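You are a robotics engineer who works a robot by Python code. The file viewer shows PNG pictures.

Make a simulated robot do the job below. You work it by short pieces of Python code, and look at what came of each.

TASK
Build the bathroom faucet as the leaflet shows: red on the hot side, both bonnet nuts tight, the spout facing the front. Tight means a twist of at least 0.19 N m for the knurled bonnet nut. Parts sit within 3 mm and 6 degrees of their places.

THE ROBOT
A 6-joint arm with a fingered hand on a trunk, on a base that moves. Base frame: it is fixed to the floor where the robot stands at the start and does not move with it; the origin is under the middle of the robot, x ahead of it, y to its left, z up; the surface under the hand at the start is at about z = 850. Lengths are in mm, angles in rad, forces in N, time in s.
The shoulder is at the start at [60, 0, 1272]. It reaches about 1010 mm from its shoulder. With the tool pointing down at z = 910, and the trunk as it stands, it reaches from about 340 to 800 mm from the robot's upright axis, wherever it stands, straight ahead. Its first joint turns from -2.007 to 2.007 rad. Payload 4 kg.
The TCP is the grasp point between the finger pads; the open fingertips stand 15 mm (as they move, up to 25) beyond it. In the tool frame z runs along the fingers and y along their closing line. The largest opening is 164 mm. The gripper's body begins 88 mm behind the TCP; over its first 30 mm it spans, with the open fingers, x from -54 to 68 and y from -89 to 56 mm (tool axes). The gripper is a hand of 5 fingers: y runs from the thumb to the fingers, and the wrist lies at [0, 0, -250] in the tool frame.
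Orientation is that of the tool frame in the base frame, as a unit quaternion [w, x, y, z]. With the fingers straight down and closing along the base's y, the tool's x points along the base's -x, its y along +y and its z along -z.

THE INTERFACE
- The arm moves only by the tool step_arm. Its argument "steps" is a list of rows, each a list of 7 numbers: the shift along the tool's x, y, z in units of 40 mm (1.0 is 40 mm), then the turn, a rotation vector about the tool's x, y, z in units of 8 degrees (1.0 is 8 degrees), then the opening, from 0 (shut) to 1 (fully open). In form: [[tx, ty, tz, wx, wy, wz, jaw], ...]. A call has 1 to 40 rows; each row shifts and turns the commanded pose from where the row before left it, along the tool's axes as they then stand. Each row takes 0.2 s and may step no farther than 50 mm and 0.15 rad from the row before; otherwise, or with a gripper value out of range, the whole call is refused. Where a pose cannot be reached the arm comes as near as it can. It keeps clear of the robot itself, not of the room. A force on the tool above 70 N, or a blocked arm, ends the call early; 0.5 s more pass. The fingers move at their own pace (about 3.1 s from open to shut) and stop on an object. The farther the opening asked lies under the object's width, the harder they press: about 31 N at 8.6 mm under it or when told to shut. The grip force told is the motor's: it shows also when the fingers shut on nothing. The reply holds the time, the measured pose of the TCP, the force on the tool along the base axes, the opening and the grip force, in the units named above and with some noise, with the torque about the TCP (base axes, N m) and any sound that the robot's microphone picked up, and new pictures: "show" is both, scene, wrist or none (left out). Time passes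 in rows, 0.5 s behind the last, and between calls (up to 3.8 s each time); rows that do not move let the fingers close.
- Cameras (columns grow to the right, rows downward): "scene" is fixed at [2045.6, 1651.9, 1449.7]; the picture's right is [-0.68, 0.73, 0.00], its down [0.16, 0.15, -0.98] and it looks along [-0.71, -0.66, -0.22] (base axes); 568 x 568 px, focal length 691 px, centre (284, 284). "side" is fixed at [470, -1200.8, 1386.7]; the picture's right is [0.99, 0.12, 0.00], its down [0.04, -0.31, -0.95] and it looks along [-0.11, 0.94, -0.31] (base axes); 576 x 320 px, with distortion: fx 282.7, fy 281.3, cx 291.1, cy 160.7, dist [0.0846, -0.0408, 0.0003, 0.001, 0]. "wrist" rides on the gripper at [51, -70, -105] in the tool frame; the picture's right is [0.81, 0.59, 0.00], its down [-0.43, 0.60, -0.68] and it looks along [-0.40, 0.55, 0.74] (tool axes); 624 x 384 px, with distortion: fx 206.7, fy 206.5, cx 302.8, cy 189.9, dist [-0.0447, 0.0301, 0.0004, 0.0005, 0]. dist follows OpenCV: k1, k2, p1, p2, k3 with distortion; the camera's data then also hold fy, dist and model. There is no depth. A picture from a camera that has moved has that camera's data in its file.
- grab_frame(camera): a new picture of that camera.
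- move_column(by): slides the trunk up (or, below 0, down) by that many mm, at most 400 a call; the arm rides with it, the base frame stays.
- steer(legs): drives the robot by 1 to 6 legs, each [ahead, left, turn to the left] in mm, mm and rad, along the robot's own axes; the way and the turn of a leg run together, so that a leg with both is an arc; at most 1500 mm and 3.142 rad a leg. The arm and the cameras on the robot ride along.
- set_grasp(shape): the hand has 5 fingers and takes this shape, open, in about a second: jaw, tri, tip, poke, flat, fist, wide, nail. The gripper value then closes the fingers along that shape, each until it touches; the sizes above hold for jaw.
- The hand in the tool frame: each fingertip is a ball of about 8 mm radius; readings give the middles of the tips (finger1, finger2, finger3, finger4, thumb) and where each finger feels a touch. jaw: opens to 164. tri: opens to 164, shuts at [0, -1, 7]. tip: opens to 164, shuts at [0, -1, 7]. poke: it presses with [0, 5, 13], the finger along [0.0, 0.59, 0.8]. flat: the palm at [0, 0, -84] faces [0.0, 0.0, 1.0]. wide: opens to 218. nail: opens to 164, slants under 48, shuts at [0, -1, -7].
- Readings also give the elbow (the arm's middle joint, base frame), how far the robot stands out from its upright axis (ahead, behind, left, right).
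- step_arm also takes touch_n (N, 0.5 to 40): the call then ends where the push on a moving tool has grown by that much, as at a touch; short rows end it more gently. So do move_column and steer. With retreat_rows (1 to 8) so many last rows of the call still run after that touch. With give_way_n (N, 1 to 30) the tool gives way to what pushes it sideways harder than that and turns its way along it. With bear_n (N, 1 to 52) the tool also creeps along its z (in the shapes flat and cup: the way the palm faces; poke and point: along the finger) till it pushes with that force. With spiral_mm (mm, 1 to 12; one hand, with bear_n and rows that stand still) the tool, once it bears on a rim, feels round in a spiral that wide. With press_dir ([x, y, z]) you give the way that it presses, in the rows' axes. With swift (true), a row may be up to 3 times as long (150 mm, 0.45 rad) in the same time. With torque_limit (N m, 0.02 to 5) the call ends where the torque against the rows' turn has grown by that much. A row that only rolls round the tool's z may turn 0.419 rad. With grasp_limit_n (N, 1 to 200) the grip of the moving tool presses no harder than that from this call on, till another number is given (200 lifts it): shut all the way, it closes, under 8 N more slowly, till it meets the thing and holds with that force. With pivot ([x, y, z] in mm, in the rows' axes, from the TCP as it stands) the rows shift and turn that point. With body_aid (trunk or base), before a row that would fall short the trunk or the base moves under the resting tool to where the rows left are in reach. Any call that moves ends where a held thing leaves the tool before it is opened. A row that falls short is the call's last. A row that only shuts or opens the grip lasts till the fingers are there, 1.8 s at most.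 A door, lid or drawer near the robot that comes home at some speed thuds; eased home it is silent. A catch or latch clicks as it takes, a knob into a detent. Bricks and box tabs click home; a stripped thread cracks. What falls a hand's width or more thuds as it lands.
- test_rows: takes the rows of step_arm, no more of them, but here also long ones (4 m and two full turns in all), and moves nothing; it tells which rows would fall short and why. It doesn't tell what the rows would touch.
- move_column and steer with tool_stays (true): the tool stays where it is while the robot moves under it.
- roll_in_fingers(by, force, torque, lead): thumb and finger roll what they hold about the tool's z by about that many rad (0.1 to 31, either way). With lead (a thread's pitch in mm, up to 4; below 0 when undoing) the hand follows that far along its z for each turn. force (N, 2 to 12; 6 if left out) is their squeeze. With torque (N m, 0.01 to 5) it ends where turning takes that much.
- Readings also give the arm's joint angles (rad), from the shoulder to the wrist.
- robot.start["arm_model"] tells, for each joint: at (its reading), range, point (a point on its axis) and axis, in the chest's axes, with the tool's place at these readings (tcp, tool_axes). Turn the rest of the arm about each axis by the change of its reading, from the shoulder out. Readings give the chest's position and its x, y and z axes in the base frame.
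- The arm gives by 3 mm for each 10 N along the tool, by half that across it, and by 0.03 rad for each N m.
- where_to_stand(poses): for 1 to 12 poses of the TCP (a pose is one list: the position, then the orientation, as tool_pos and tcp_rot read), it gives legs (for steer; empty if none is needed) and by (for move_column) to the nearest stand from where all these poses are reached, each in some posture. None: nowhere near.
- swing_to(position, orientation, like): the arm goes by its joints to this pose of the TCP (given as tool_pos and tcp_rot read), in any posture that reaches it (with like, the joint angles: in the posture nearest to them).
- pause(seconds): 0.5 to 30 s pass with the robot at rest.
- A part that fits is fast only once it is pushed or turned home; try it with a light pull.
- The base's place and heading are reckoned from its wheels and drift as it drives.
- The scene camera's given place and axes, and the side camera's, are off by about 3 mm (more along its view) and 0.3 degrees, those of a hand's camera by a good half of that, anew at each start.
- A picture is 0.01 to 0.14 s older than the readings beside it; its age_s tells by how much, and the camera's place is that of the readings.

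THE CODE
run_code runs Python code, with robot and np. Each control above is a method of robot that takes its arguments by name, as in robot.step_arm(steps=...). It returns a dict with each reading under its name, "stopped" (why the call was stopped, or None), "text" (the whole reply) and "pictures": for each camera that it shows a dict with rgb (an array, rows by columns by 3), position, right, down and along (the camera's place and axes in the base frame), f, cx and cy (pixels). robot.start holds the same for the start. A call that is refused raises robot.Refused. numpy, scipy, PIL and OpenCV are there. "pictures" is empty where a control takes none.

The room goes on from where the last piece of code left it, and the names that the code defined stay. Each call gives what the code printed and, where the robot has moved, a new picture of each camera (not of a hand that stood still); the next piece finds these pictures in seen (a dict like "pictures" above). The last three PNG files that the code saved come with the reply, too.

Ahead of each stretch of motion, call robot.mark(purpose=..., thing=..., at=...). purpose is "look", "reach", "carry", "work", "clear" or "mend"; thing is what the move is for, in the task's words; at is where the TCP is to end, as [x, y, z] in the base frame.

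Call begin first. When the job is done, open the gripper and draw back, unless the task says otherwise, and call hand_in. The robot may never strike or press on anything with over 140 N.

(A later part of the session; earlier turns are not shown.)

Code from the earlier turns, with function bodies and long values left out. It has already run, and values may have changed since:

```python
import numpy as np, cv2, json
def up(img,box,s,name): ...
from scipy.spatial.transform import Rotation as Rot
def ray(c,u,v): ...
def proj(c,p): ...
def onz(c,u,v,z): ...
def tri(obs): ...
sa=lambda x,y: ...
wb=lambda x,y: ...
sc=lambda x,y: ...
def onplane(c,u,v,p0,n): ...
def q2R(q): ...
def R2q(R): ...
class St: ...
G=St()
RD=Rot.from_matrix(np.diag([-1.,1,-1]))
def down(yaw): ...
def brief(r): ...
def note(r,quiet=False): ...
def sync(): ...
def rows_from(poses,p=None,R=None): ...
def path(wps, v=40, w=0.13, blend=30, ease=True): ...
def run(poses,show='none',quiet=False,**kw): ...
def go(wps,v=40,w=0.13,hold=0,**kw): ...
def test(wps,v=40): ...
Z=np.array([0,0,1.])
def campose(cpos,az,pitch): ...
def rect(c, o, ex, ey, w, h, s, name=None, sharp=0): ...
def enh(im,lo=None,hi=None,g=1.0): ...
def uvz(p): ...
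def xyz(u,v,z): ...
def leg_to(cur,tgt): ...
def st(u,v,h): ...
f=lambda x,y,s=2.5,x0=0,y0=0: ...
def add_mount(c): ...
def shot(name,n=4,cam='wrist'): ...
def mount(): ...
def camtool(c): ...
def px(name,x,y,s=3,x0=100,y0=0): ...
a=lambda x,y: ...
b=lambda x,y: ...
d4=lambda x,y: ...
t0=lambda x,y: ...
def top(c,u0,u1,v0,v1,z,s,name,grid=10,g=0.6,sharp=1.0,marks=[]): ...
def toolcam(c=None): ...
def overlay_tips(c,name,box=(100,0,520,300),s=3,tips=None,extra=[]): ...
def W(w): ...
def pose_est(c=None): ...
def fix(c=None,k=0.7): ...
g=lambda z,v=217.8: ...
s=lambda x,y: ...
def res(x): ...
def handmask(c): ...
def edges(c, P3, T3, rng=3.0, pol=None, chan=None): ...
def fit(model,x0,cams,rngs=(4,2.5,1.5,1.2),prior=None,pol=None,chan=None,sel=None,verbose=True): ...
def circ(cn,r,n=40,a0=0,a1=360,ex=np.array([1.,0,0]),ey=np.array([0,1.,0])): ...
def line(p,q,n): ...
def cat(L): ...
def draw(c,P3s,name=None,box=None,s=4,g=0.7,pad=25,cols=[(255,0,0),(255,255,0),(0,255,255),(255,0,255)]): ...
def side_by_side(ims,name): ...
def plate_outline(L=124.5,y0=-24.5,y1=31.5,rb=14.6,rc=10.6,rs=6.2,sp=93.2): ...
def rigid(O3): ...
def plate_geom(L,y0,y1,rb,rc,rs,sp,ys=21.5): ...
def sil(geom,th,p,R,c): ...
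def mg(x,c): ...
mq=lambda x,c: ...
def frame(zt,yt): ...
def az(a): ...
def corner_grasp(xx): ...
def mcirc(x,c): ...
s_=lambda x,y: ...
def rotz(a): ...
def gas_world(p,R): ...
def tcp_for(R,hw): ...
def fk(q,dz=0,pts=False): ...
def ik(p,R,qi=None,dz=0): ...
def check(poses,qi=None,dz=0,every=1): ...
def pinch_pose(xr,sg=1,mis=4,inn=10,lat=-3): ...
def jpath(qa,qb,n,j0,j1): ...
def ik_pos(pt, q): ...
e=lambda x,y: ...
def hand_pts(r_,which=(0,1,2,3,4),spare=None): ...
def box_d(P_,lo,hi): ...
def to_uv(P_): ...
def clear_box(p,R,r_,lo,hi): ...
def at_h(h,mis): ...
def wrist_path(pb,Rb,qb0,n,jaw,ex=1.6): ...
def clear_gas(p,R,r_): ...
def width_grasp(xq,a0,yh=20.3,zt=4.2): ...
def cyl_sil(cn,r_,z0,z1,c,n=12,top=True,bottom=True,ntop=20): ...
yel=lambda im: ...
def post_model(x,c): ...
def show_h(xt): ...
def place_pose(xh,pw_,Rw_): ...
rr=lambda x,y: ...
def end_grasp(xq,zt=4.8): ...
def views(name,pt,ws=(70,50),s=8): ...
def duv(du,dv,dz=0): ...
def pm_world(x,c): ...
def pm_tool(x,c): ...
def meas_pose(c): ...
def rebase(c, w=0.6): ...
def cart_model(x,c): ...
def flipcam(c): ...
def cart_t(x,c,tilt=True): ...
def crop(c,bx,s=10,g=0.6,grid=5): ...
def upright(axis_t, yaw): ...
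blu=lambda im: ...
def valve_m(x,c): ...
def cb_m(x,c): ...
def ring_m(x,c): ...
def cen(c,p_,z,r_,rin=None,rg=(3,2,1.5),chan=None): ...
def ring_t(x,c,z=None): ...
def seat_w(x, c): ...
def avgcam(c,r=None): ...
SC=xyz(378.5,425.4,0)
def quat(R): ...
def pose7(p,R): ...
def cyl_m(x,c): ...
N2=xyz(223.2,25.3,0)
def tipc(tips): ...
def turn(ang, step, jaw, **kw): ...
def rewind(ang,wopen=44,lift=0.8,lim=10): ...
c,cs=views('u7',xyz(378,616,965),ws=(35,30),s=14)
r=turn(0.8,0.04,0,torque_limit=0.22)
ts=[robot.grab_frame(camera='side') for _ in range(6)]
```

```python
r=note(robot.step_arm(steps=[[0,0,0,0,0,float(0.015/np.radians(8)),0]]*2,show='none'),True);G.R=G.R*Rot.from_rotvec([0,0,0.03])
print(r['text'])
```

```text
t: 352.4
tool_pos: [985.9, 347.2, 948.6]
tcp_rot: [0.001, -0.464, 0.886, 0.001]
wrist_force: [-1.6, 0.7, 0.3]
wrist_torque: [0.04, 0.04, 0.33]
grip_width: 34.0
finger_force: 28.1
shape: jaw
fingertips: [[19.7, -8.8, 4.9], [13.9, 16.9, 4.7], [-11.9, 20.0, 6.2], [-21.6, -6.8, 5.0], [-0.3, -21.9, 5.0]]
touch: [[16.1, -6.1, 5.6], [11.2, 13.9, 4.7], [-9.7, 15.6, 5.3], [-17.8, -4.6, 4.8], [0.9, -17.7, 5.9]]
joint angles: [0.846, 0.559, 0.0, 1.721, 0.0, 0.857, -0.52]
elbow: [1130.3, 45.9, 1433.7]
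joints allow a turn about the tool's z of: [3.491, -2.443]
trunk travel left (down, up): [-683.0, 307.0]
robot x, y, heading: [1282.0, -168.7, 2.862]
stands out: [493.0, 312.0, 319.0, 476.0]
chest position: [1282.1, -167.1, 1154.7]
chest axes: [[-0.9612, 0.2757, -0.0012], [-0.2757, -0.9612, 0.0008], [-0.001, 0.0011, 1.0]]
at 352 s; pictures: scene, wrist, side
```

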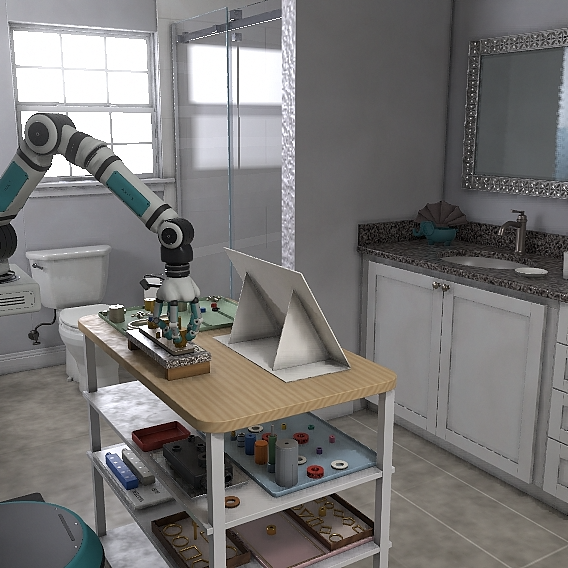

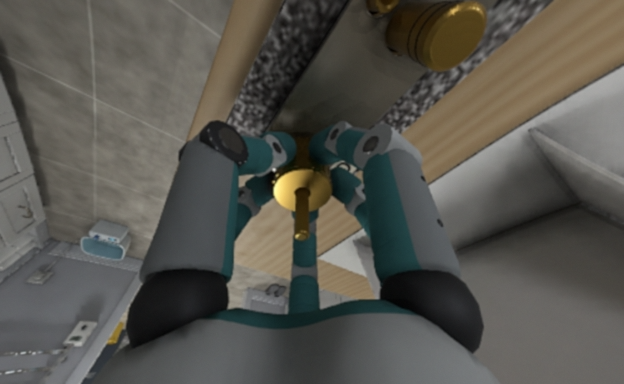

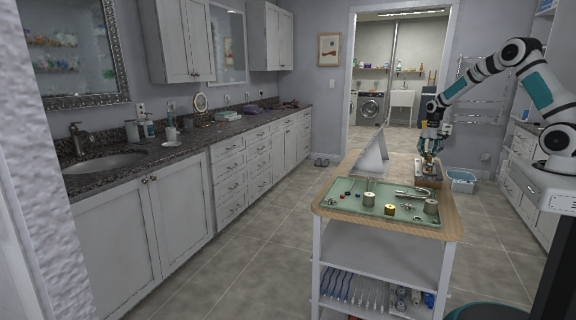

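```python
G.p=xyz(382.9,616.2,948.7);G.R=down((q2R(r['tcp_rot'])*RD.inv()).as_euler('ZYX',degrees=True)[0]);p0=G.p.copy()
robot.mark(purpose='clear',thing='knurled bonnet nut',at=[float(x) for x in p0+Z*70])
r=run([(p0,G.R,W(48))],grasp_limit_n=200,quiet=True)
Rn=down(203)
robot.mark(purpose='reach',thing='knurled bonnet nut',at=[float(x) for x in N2+Z*884])
wps=[(p0+Z*68,G.R,W(50),22),(xyz(345,480,1030),down(90),W(50),42),(xyz(315,370,1022),down(120),W(50),42),(N2+duv(12,45,955),down(195),W(50),42),(N2+duv(2,8,930),Rn,W(50),20),(N2+Z*918,Rn,W(50),9),(N2+Z*908,Rn,W(50),6)]
ps=path(wps,w=0.145);t=robot.test_rows(steps=rows_from(ps));print(len(ps),t['text'][:160])
r=run(ps)
c,cs=views('v0',xyz(378,520,955),ws=(45,35),s=12)
f_=flipcam(c);zt=0.5*(camtool(c)[0][2]+r['tool_pos'][2])
xr=fit(ring_t,[0,0,891-zt,18,4.4],[f_],rngs=(4,2.5,1.5),prior=lambda x:np.array([(x[2]-891+zt)*5]));print(xr.round(2),zt)
draw(f_,[ring_t(xr,f_)[0]],'c.png',s=7,pad=30)
print(uvz(camtool(c)[0]),uvz(np.array(r['tool_pos'])),uvz(G.p))
```

```text
27 every row is in reach
fingertips at the last pose, as now bent (base frame): [[706.0, -162.0, 900.0], [709.0, -199.0, 900.0], [674.0, -214.0, 900.0], [650.0, -1
{'t': 360.2, 'stopped': None, 'tool_pos': [682.9, -182.0, 906.2], 'wrist_force': [0.1, 1.0, -0.3], 'wrist_torque': [0.01, 0.0, 0.02], 'grip_width': 51.2, 'finger_force': 0.2}
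   yaw/tilt [-157.4    0.2   -0.3] joints [-0.335, 0.611, 0.0, 1.765, -0.007, 0.766, -1.904]
    joints allow a turn about the tool's z of : [4.887, -1.047]
fit n [22] rms px 0.48
[  1.75  -1.42 -14.89  19.42   2.94] 905.8873175577021
[218.6  26.3 905.6] [219.8  28.2 906.2] [223.2  25.3 908. ]
at 360 s; pictures: scene, wrist, side, a.png, b.png, c.png
```

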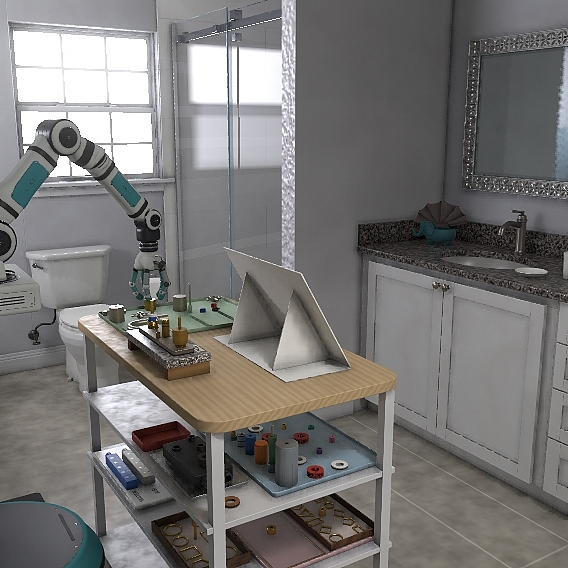

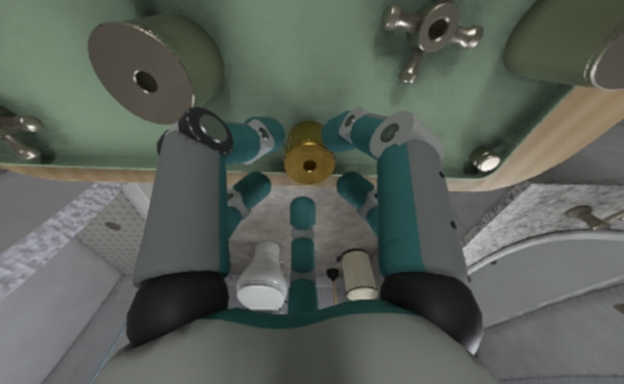

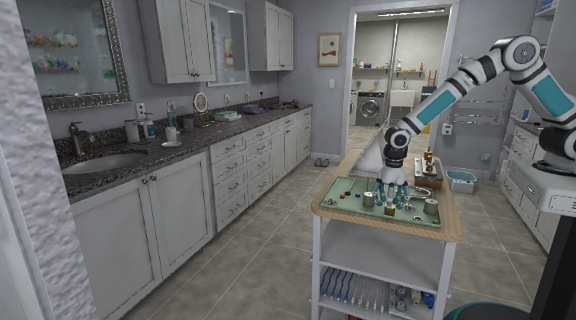

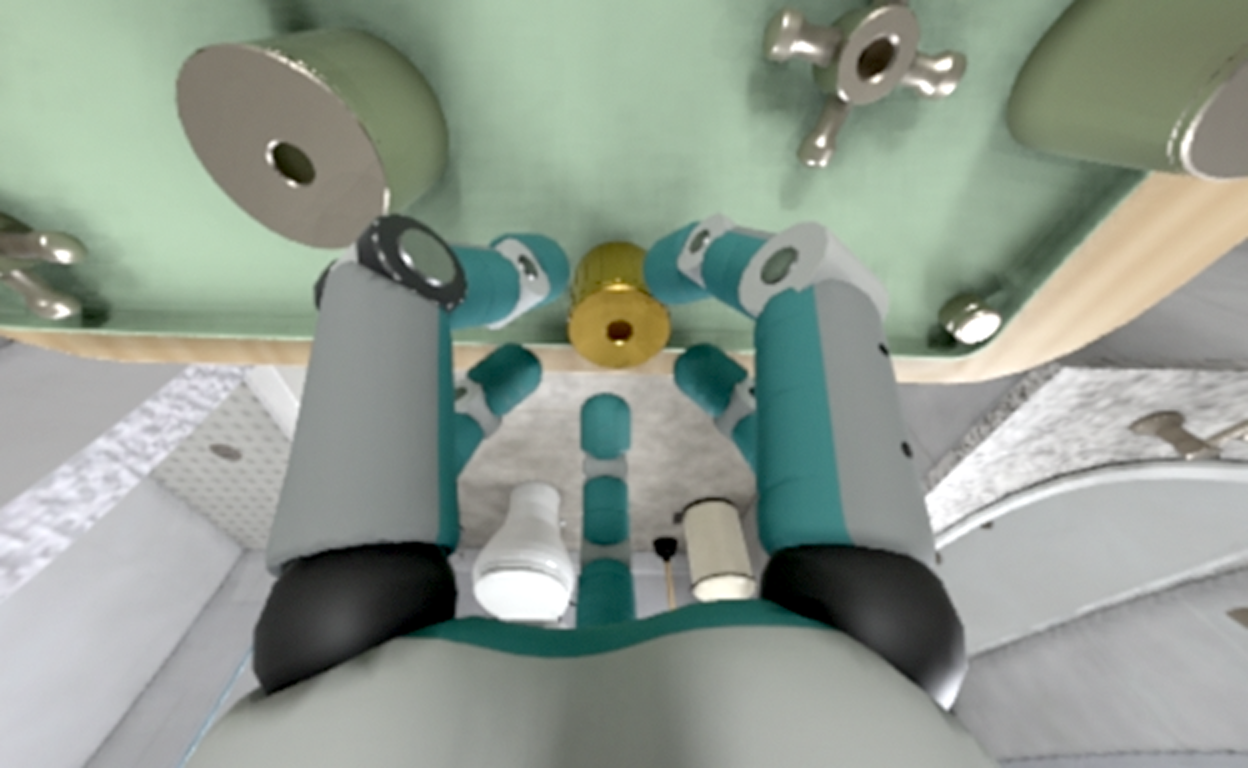

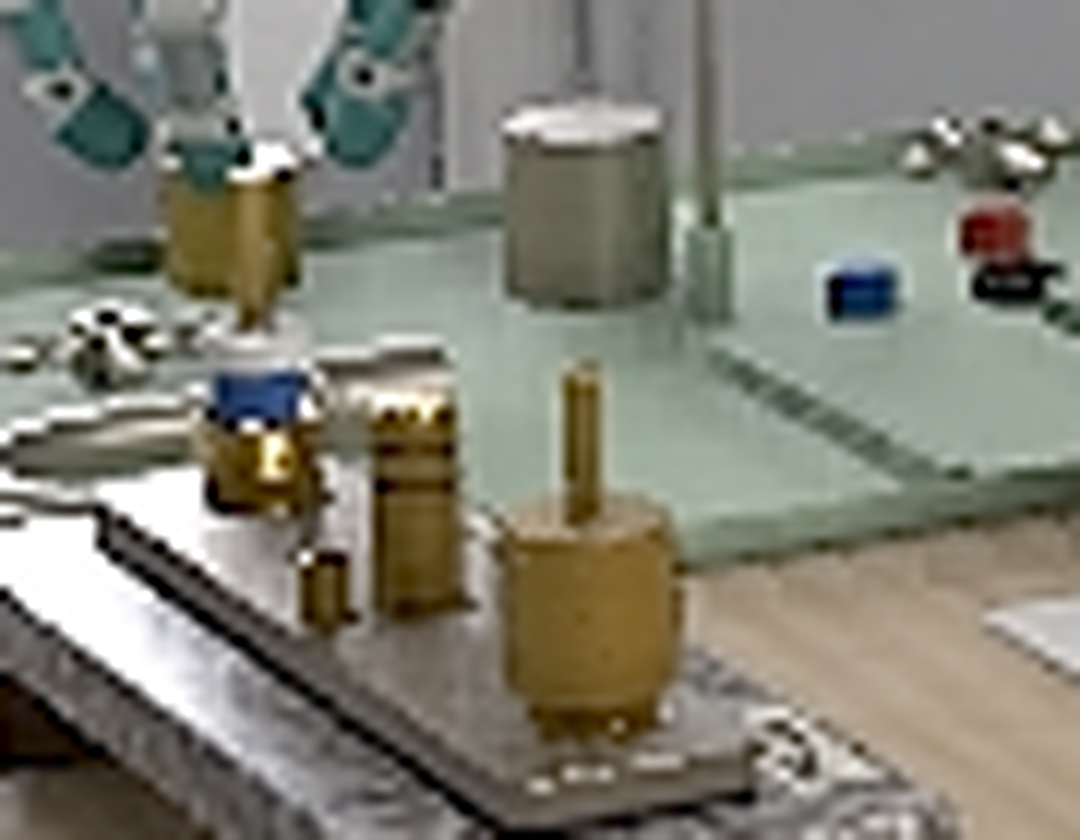

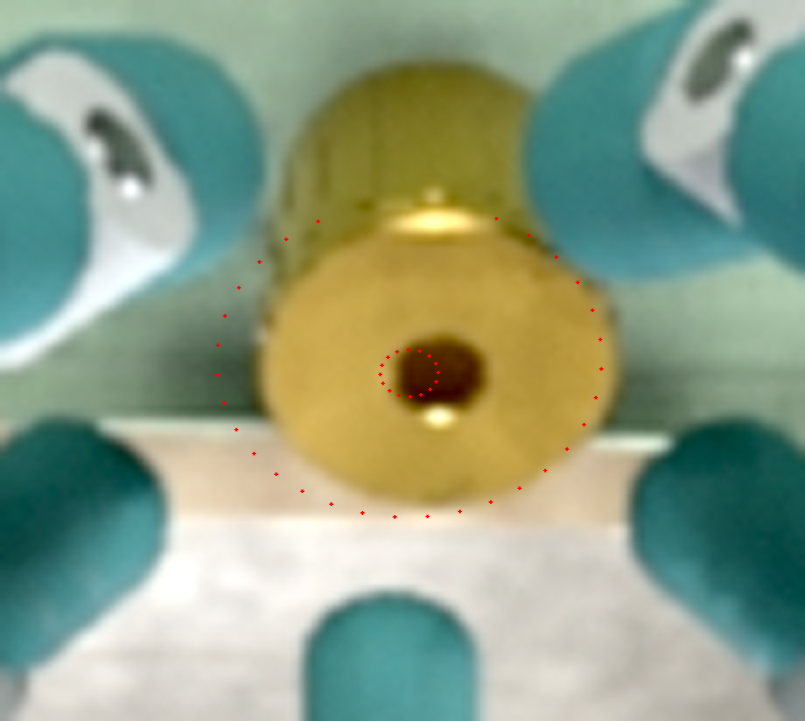

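```python
xr=fit(ring_t,[4,-3,891-zt,18,4.4],[f_],rngs=(3,2,1.5),prior=lambda x:np.array([(x[2]-891+zt)*5]));print(xr.round(2),zt)
def rebR(c):
    # orientation bookkeeping from the two readings, averaged with the commanded one
    G.R=Rot.concatenate([camtool(c)[1],q2R(G.last['tcp_rot'])]).mean()
rebR(c);G.p=camtool(avgcam(c))[0].copy()
N2=G.p+G.R.apply([xr[0],-xr[1],-xr[2]]);print(uvz(N2));N2[2]=0
N2=0.5*(N2+xyz(223.2,25.3,0))
r=go([(N2+Z*898,Rn,W(50),4),(N2+Z*883.5,Rn,W(46),6)],quiet=True)
c=shot('v1',3);f_=flipcam(c);zt=0.5*(camtool(c)[0][2]+r['tool_pos'][2])
xr=fit(ring_t,[0,0,891-zt,18,4.4],[f_],rngs=(3,2,1.5),prior=lambda x:np.array([(x[3]-18)*3,(x[2]-891+zt)*1]));print(xr.round(2),zt)
draw(f_,[ring_t(xr,f_)[0]],'a.png',s=7,pad=30)
print(uvz(camtool(c)[0]),uvz(np.array(r['tool_pos'])),uvz(G.p))
```

```text
fit n [43] rms px 0.32
[  4.03  -3.51 -14.89  17.71   4.47] 905.8873175577021
[224.5  26.9 891. ]
fit n [39] rms px 0.38
[ 1.07  0.26  6.91 17.79  4.37] 883.7362616713395
[223.5  24.5 883. ] [224.3  26.1 884.5] [223.9  26.1 883.5]
at 362 s; pictures: scene, wrist, side, a.png
```

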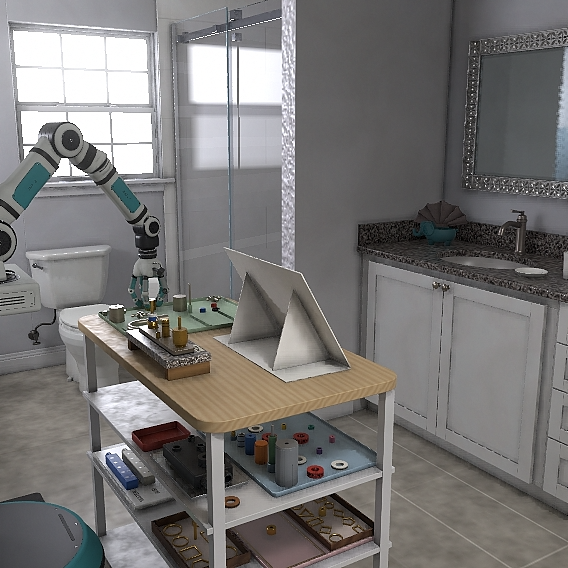

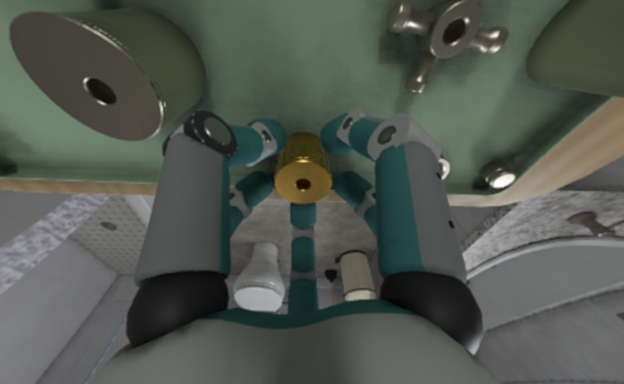

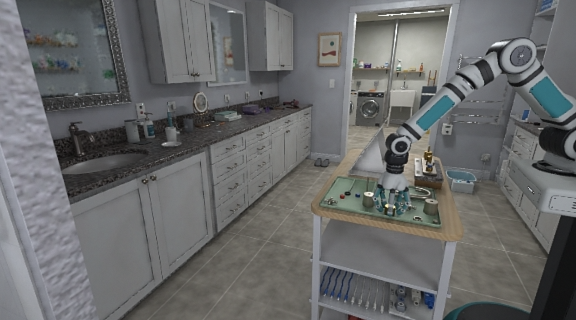

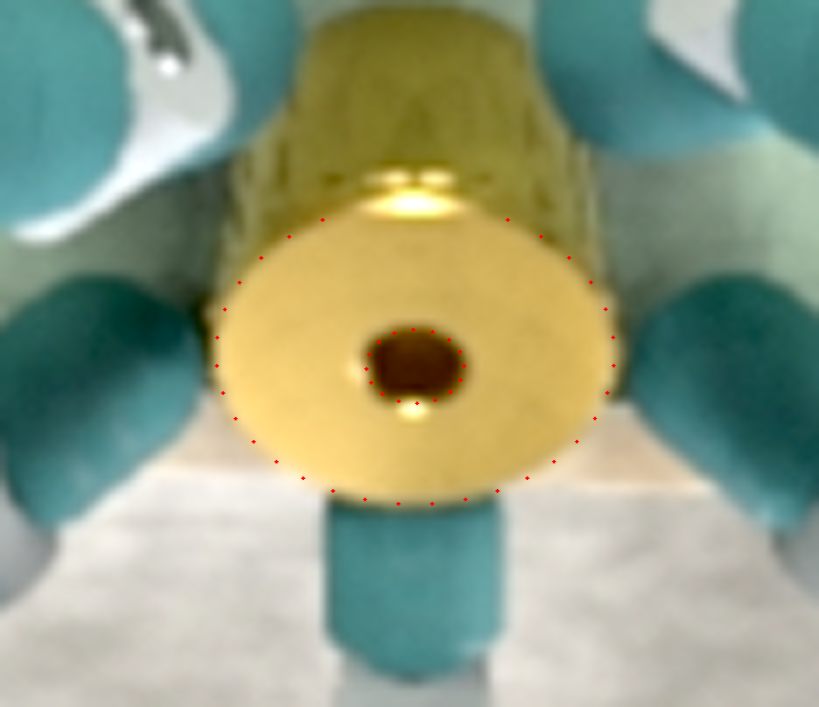

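```python
p0=G.p.copy()
r=run([(p0,G.R,0)]*3,grasp_limit_n=20,quiet=True);print(r['grip_width'],r['finger_force'],tipc(r['fingertips']))
robot.mark(purpose='carry',thing='knurled bonnet nut',at=[float(x) for x in SC+Z*958])
Rt=down(203)
wps=[(p0+Z*30,G.R,0,14),(p0+duv(12,35,90),G.R,0,28),(SC+duv(-22,-60,1040),Rt,0,45),(SC+duv(-3,-8,1036),Rt,0,20),(SC+Z*1028,Rt,0,8),(SC+Z*996,Rt,0,9)]
ps=path(wps);t=robot.test_rows(steps=rows_from(ps));print(len(ps),t['text'][:160])
r=run(ps)
c,cs=views('v3',xyz(378,427,975),ws=(35,30),s=14)
side_by_side([crop(G.pics['u3'],(260,100,350,215),7),crop(c,(260,100,350,215),7)],'a.png')
print(uvz(camtool(c)[0]),uvz(np.array(r['tool_pos'])),uvz(G.p),tipc(r['fingertips']))
```

```text
31.5 14.2 (array([0.34, 0.09]), 22.92)
21 every row is in reach
fingertips at the last pose, as now bent (base frame): [[952.0, 178.0, 989.0], [954.0, 151.0, 989.0], [929.0, 141.0, 989.0], [913.0, 162.0
{'t': 368.5, 'stopped': None, 'tool_pos': [935.1, 163.1, 995.0], 'wrist_force': [0.5, 0.2, -1.5], 'wrist_torque': [0.05, -0.01, 0.01], 'grip_width': 32.5, 'finger_force': 20.0}
   yaw/tilt [-1.57e+02 -1.00e-01 -1.00e-01] joints [0.55, 0.195, 0.0, 2.128, 0.002, 0.817, -2.805]
    touch : [[18.2, -4.8, 6.6], [11.3, 14.9, 5.5], [-10.9, 15.1, 6.1], [-16.7, -4.9, 6.2], [-0.4, -16.8, 5.8]]
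    joints allow a turn about the tool's z of : [5.76, -0.175]
[378.2 423.  995.7] [378.9 424.8 995. ] [378.5 425.4 996. ] (array([0.6 , 0.54]), 22.63)
at 369 s; pictures: scene, wrist, side, b.png, a.png
```

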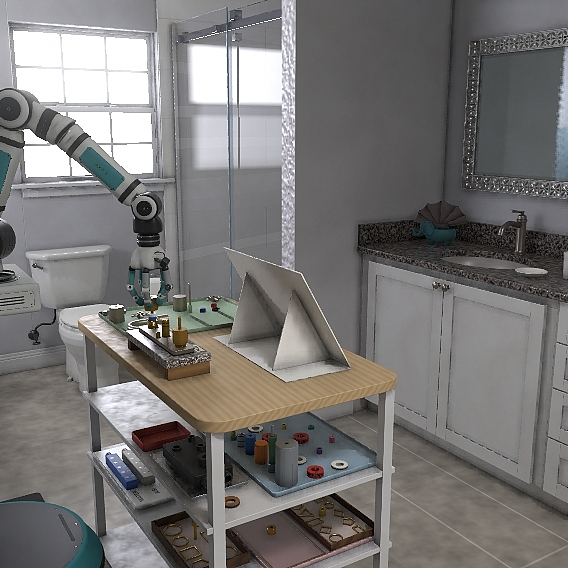

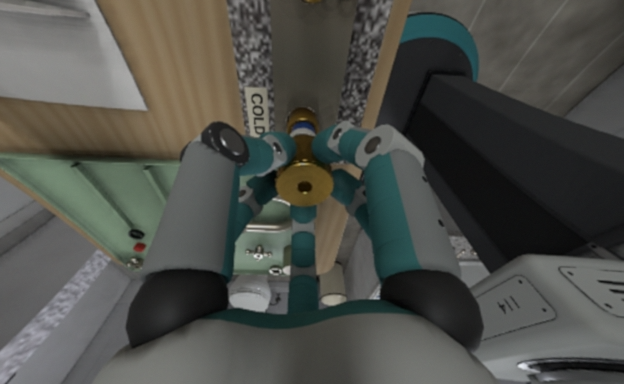

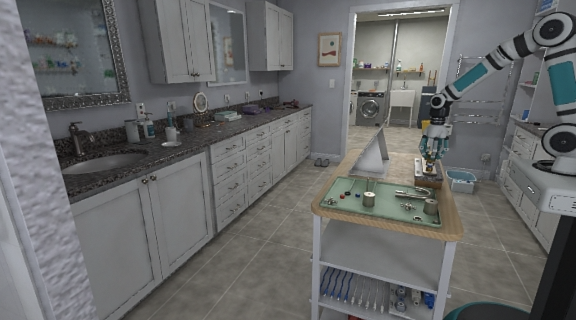

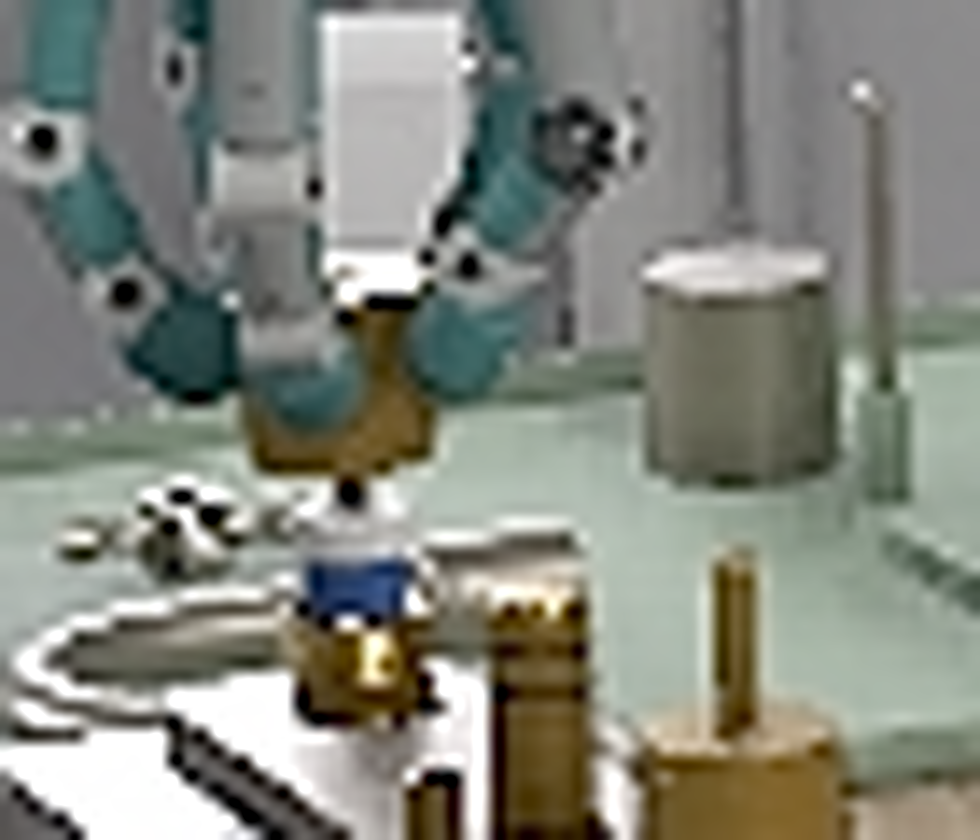

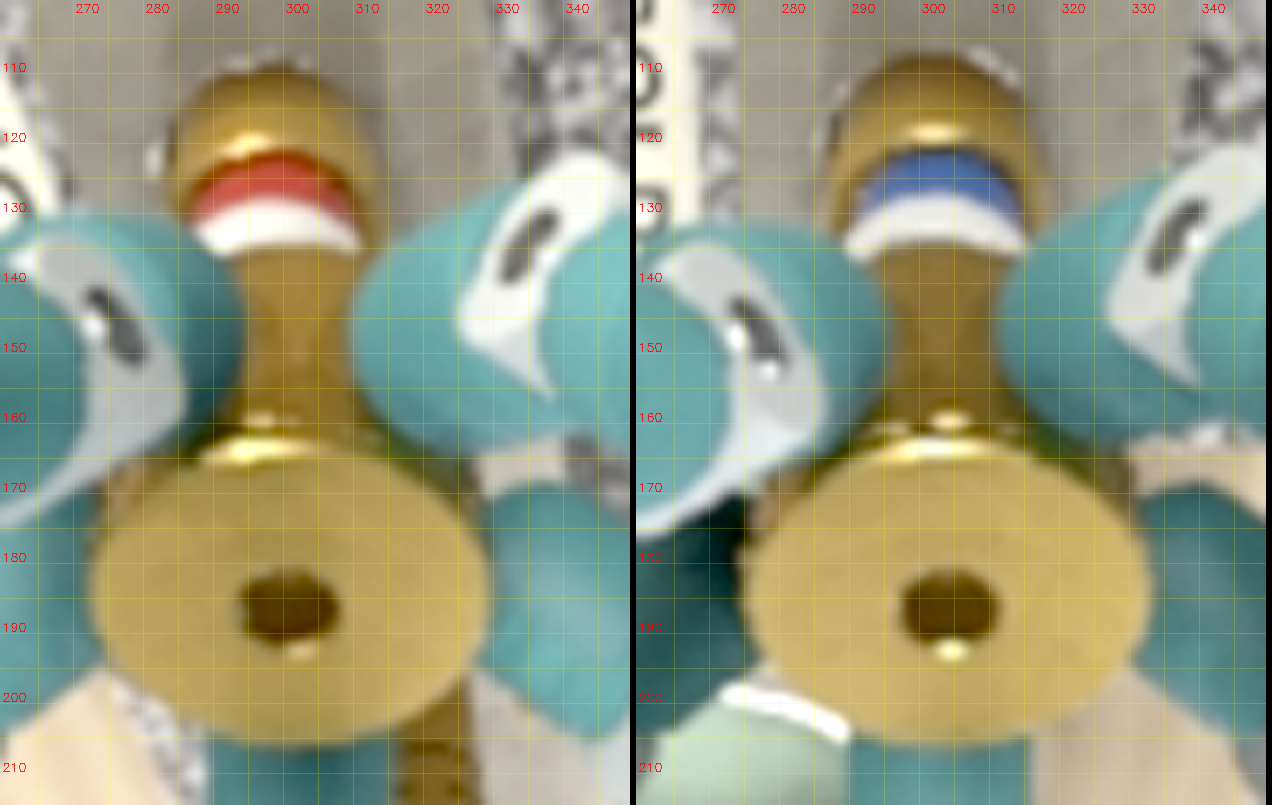

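```python
p0=G.p+duv(-0.8,1.7,0)
r=go([(p0-Z*1.5,G.R,0,1.7),(p0-Z*15,G.R,0,3),(p0-Z*41,G.R,0,4)],touch_n=3)
G.R=Rt
c,cs=views('v4',xyz(378,427,965),ws=(35,30),s=14)
side_by_side([crop(G.pics['u4'],(260,115,350,230),7),crop(c,(260,115,350,230),7)],'a.png')
print(uvz(camtool(c)[0]),uvz(np.array(r['tool_pos'])),uvz(G.p))
```

```text
{'t': 371.9, 'stopped': "stopped in row 14: the force on the tool changed by as much as was asked; the commanded pose now lies on the row's line, as far along as the tool got", 'tool_pos': [934.6, 165.9, 957.0], 'wrist_force': [-1.9, -0.8, -2.5], 'wrist_torque': [0.0, -0.04, 0.02], 'grip_width': 32.5, 'finger_force': 20.1}
   yaw/tilt [-1.569e+02  0.000e+00 -1.000e-01] joints [0.553, 0.272, 0.0, 2.142, 0.002, 0.726, -2.806]
    touch : [[17.2, -4.5, 6.0], [10.1, 14.7, 5.9], [-10.2, 14.5, 6.7], [-17.9, -5.0, 6.2], [-0.6, -16.6, 6.4]]
    joints allow a turn about the tool's z of : [5.76, -0.175]
    stopped in row 14 : the force on the tool changed by as much as was asked; the commanded pose now lies on the row's line, as far along as the tool got
[378.7 426.7 956.1] [377.7 427.4 957. ] [377.7 427.4 957. ]
at 372 s; pictures: scene, wrist, side, b.png, a.png
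```

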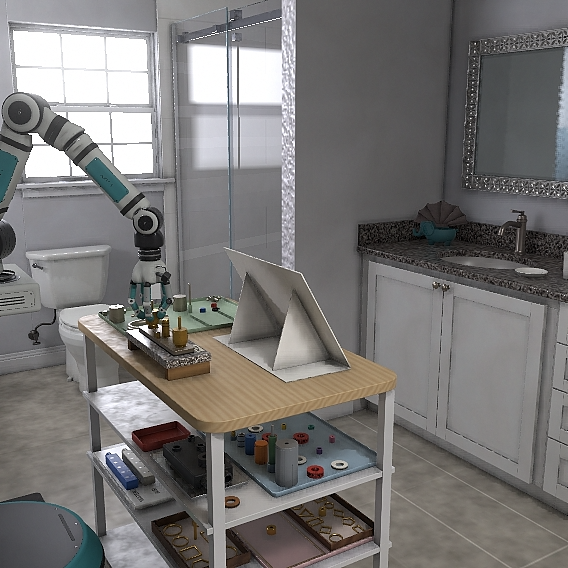

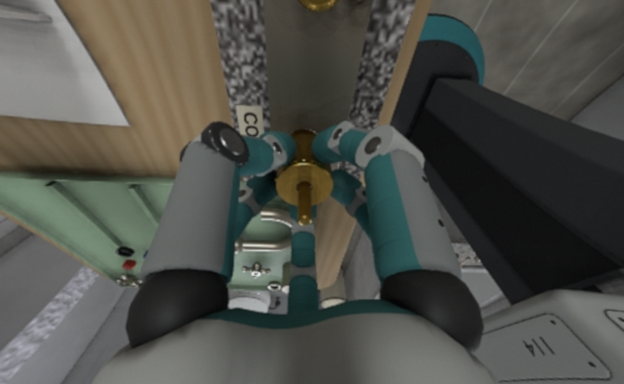

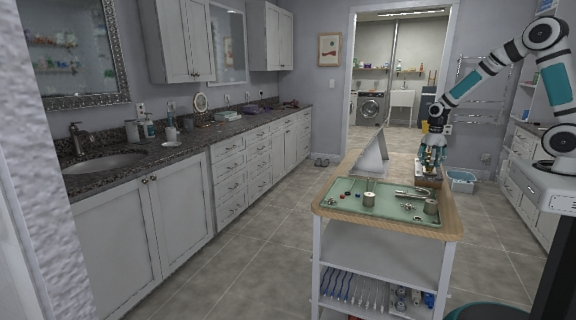

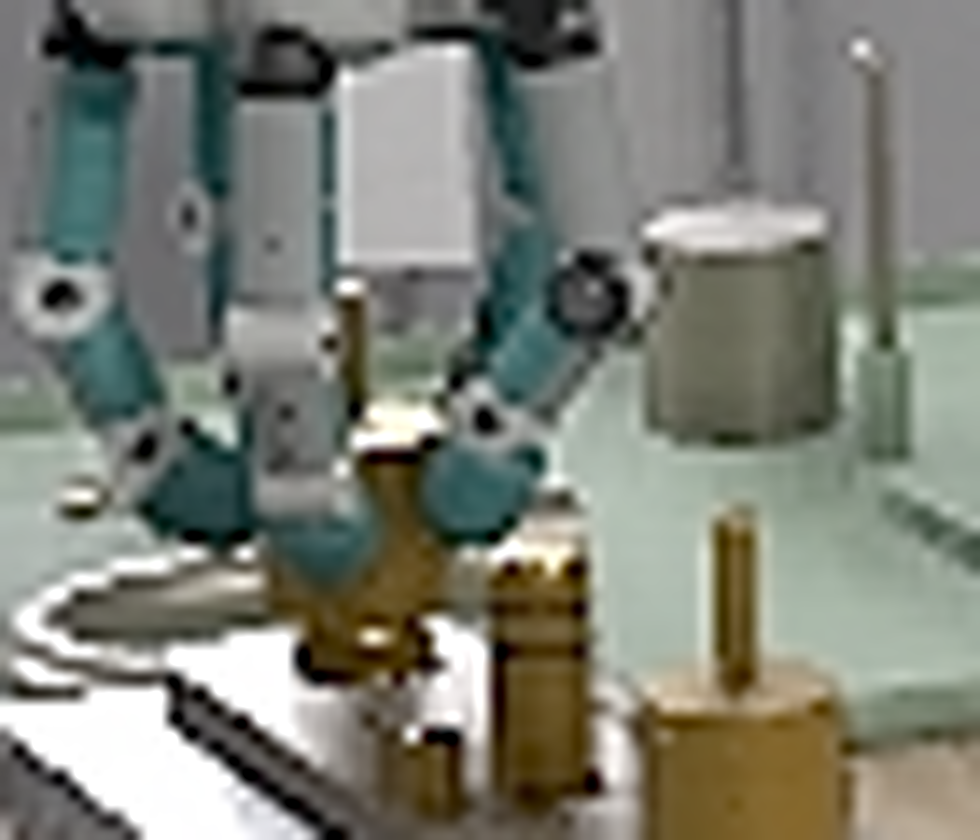

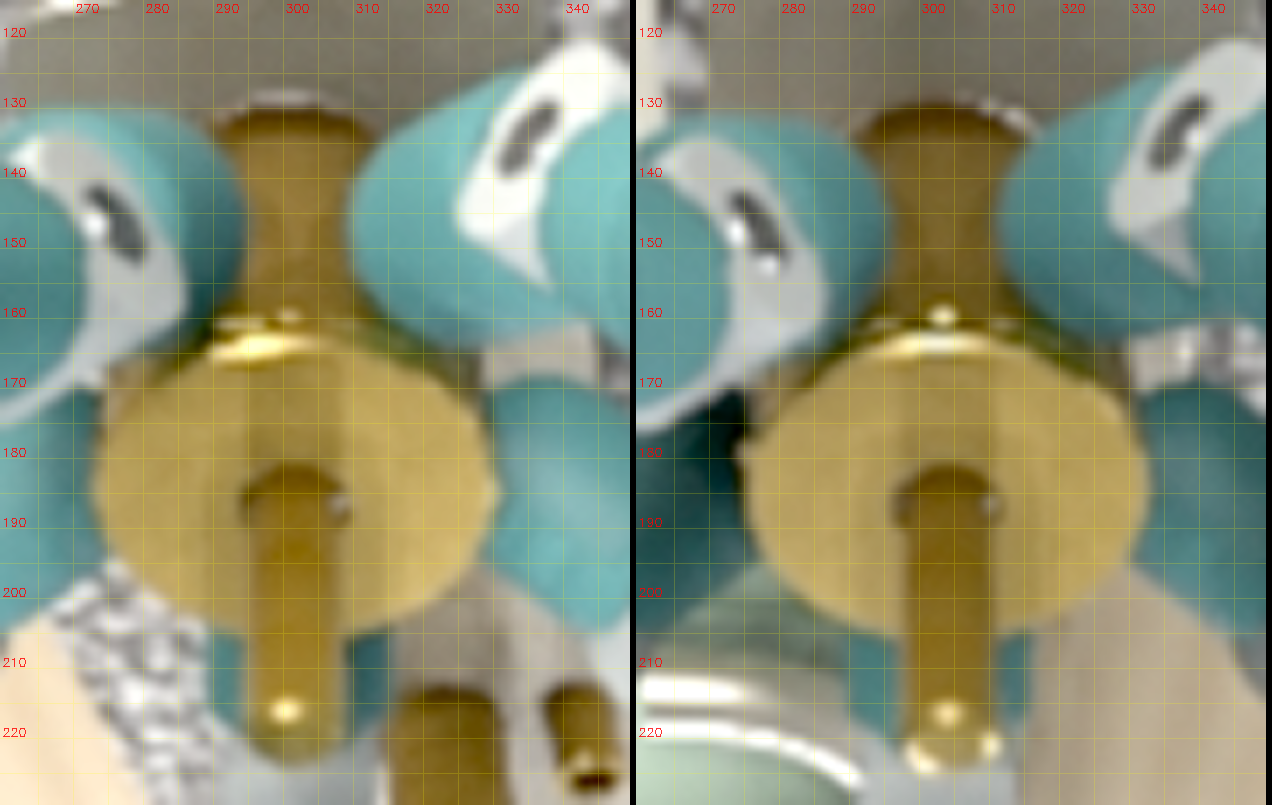

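```python
robot.mark(purpose='work',thing='knurled bonnet nut',at=[float(x) for x in SC+Z*952])
r=turn(5.55,0.37,0,bear_n=4,torque_limit=0.13,grasp_limit_n=10)
for i in range(3):
    if r['stopped']: break
    r=rewind(5.55,lift=2.0)
    if r['stopped']: break
    r=turn(5.55,0.37 if i<2 else 0.25,0,bear_n=4,torque_limit=0.13)
c,cs=views('v7',xyz(378,427,965),ws=(35,30),s=14)
print(uvz(camtool(c)[0]))
side_by_side([crop(G.pics[n],(270,120,335,245),6) for n in('v4','u7','v7')],'a.png')
```

```text
t 376.5 turned 5.55 j7 2.742 pos [378.4 428.  955.6] F [-2.8, -1.6, 2.1] T [-0.02, 0.05, 0.0] w 32.2 10.2 None {}
Traceback (most recent call last):
  File "code158", line 5, in <module>
    r=rewind(5.55,lift=2.0)
  File "code150", line 4, in rewind
    r=note(robot.step_arm(steps=rows,show='none',grasp_limit_n=lim),True);G.j=0
           ~~~~~~~~~~~~~~^^^^^^^^^^^^^^^^^^^^^^^^^^^^^^^^^^^^^^^^^^
Refused: row 2 steps farther than a row can; nothing moved
at 376 s; pictures: scene, wrist, side
```

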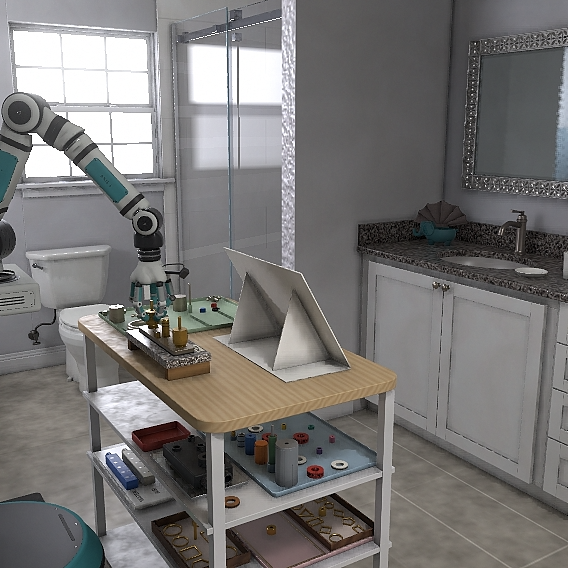

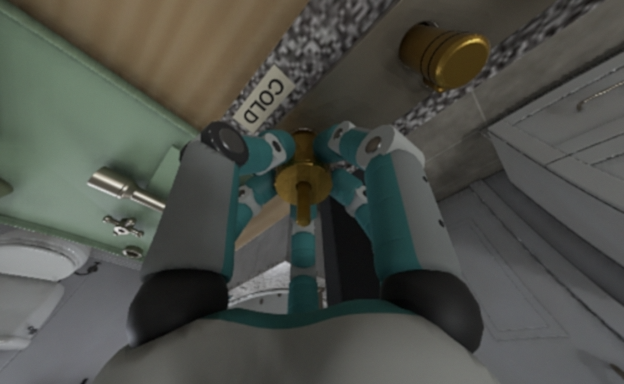

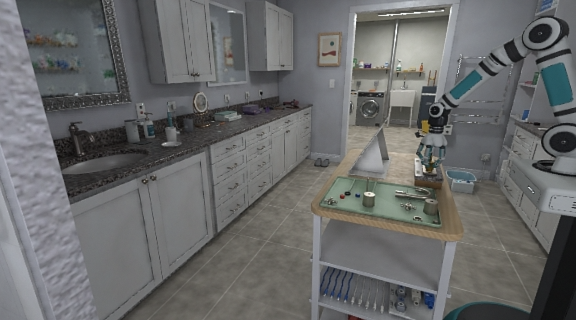

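```python
def rewind(ang,wopen=44,lift=2.0,lim=10):
    n=int(np.ceil(ang/0.41))
    rows=[[0,0,0,0,0,0,W(wopen)]]+[[0,0,-lift/40/n,0,0,float(-ang/n/np.radians(8)),W(wopen)] for i in range(n)]+[[0,0,0,0,0,0,0]]*2
    r=note(robot.step_arm(steps=rows,show='none',grasp_limit_n=lim),True);G.j=0
    G.R=G.R*Rot.from_rotvec([0,0,-ang])
    print('  rewound j7',r['joint angles'][6],uvz(np.array(r['tool_pos'])),'w',r['grip_width'],r['finger_force'],'F',r['wrist_force'],r['stopped'],tipc(r['fingertips']))
    return r
for i in range(3):
    r=rewind(5.55 if i<2 else 3.4,lift=2.0)
    if r['stopped']: break
    r=turn(5.55 if i<2 else 3.4,0.37 if i<2 else 0.25,0,bear_n=4,torque_limit=0.13)
    if r['stopped']: break
c,cs=views('v7',xyz(378,427,965),ws=(35,30),s=14)
print(uvz(camtool(c)[0]))
side_by_side([crop(G.pics[n],(270,120,335,245),6) for n in('v4','u7','v7')],'a.png')
```

```text
rewound j7 -2.81 [378.8 427.4 956.3] w 28.1 10.3 F [-0.6, 0.5, 0.5] None (array([-0.66,  0.39]), 23.27)
t 386.5 turned 5.55 j7 2.742 pos [376.8 427.5 953.6] F [-1.8, 0.5, 4.2] T [-0.06, 0.01, 0.02] w 28.3 9.4 None {}
  rewound j7 -2.808 [377.3 427.2 953.2] w 31.2 10.1 F [-0.7, 0.9, 0.0] None (array([0.22, 0.05]), 23.22)
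t 396.4 turned 5.55 j7 2.742 pos [378.6 427.8 951.9] F [-0.9, -0.3, 4.3] T [0.02, 0.02, 0.03] w 31.3 10.4 None {}
  rewound j7 -0.658 [379.1 427.8 952.1] w 31.0 7.1 F [-0.1, 0.2, 0.2] None (array([0.74, 0.08]), 23.37)
t 403.5 turned 2.2 j7 1.545 pos [376.4 427.4 950.7] F [-1.5, 0.3, 2.0] T [-0.03, -0.04, 0.12] w 31.5 9.7 stopped in row 11: the torque grew by the amount asked; the commanded pose is now the measured one {}
[378.5 425.3 950.7]
at 404 s; pictures: scene, wrist, side, b.png, a.png
```

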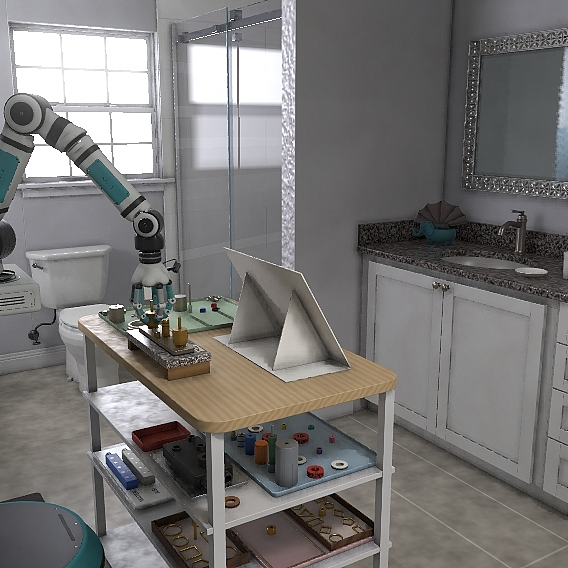

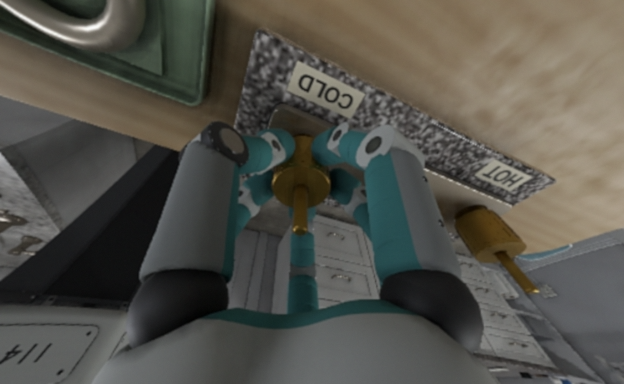

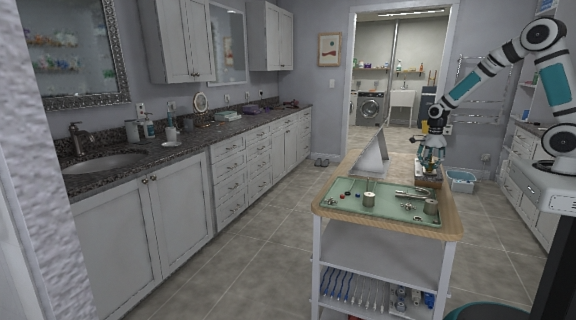

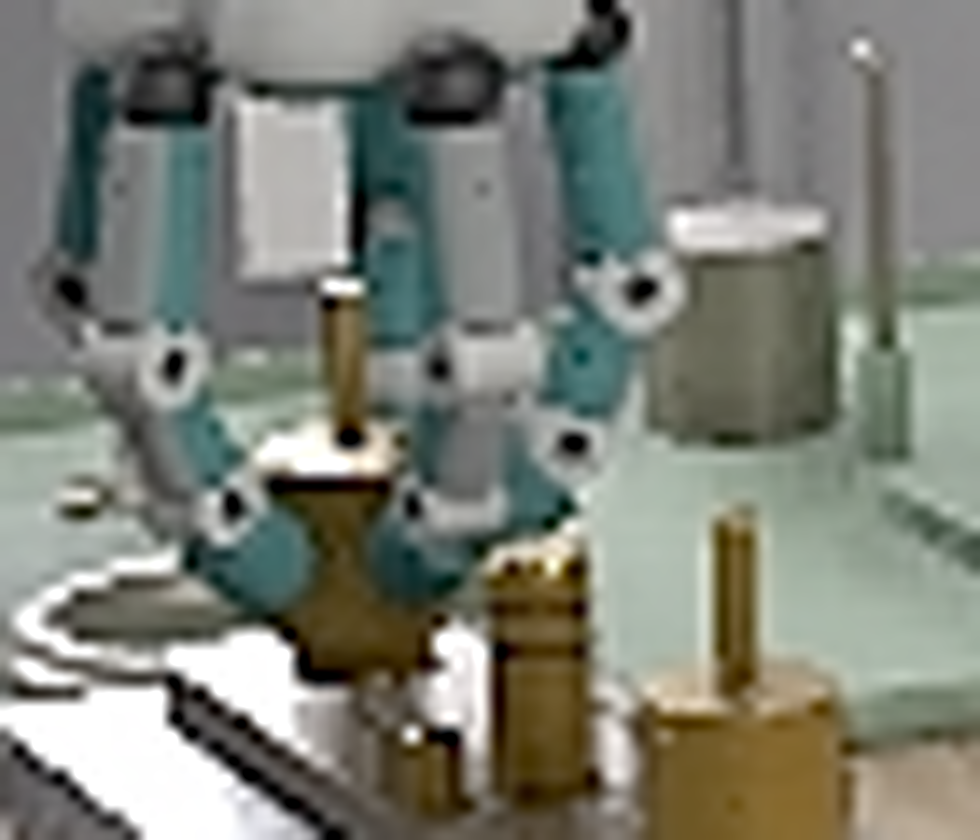

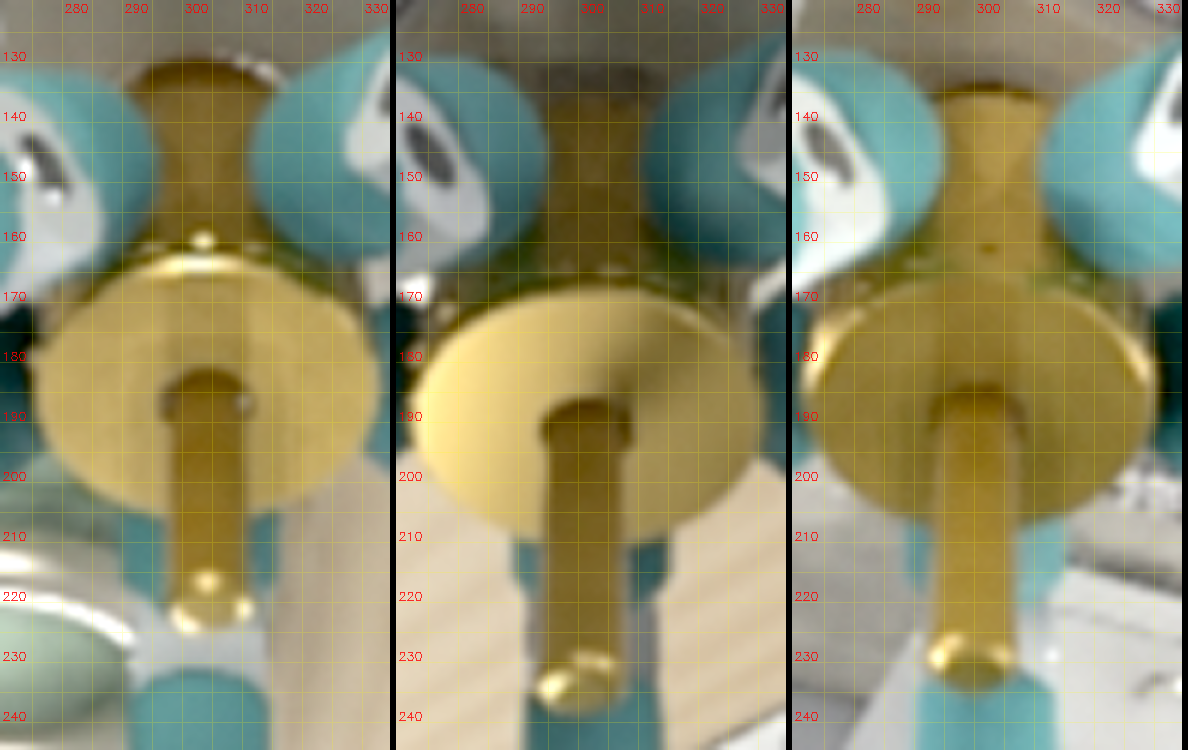

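```python
r=note(robot.step_arm(steps=[[0,0,0,0,0,0,0]]*3,show='none',grasp_limit_n=28),True);t0=r['wrist_torque'][2];print(r['wrist_torque'],r['finger_force'],r['joint angles'][6])
r=turn(0.6,0.03,0,torque_limit=float(np.clip(0.29-max(t0,0),0.12,0.29)))
print(r['text'])
```

```text
[-0.02, -0.02, 0.04] 28.1 1.548
t 405.8 turned 0.09 j7 1.634 pos [376.8 427.2 950.3] F [0.4, 2.1, -0.5] T [-0.02, 0.02, 0.26] w 31.4 28.5 stopped in row 4: the torque grew by the amount asked; the commanded pose is now the measured one {}
t: 405.8
tool_pos: [933.7, 165.9, 950.3]
tcp_rot: [0.001, 0.433, 0.902, 0.001]
wrist_force: [0.4, 2.1, -0.5]
wrist_torque: [-0.02, 0.02, 0.26]
grip_width: 31.4
finger_force: 28.5
shape: jaw
fingertips: [[21.5, -6.2, 6.1], [13.8, 16.4, 5.1], [-12.9, 18.6, 5.5], [-23.3, -4.6, 5.7], [-0.2, -23.0, 6.0]]
touch: [[15.5, -6.0, 6.3], [10.6, 12.8, 5.2], [-10.6, 15.8, 5.6], [-18.5, -6.2, 6.3], [0.1, -19.7, 6.5]]
joint angles: [0.553, 0.288, 0.0, 2.142, 0.0, 0.712, 1.634]
elbow: [1133.5, -52.8, 1481.4]
joints allow a turn about the tool's z of: [1.222, -4.538]
trunk travel left (down, up): [-683.0, 307.0]
robot x, y, heading: [1282.1, -168.7, 2.862]
stands out: [540.0, 312.0, 319.0, 308.0]
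chest position: [1282.0, -169.7, 1154.7]
chest axes: [[-0.9612, 0.2758, -0.001], [-0.2758, -0.9612, 0.0002], [-0.0009, 0.0005, 1.0]]
stopped in row 4: the torque grew by the amount asked; the commanded pose is now the measured one
at 406 s; pictures: scene, wrist, side
```

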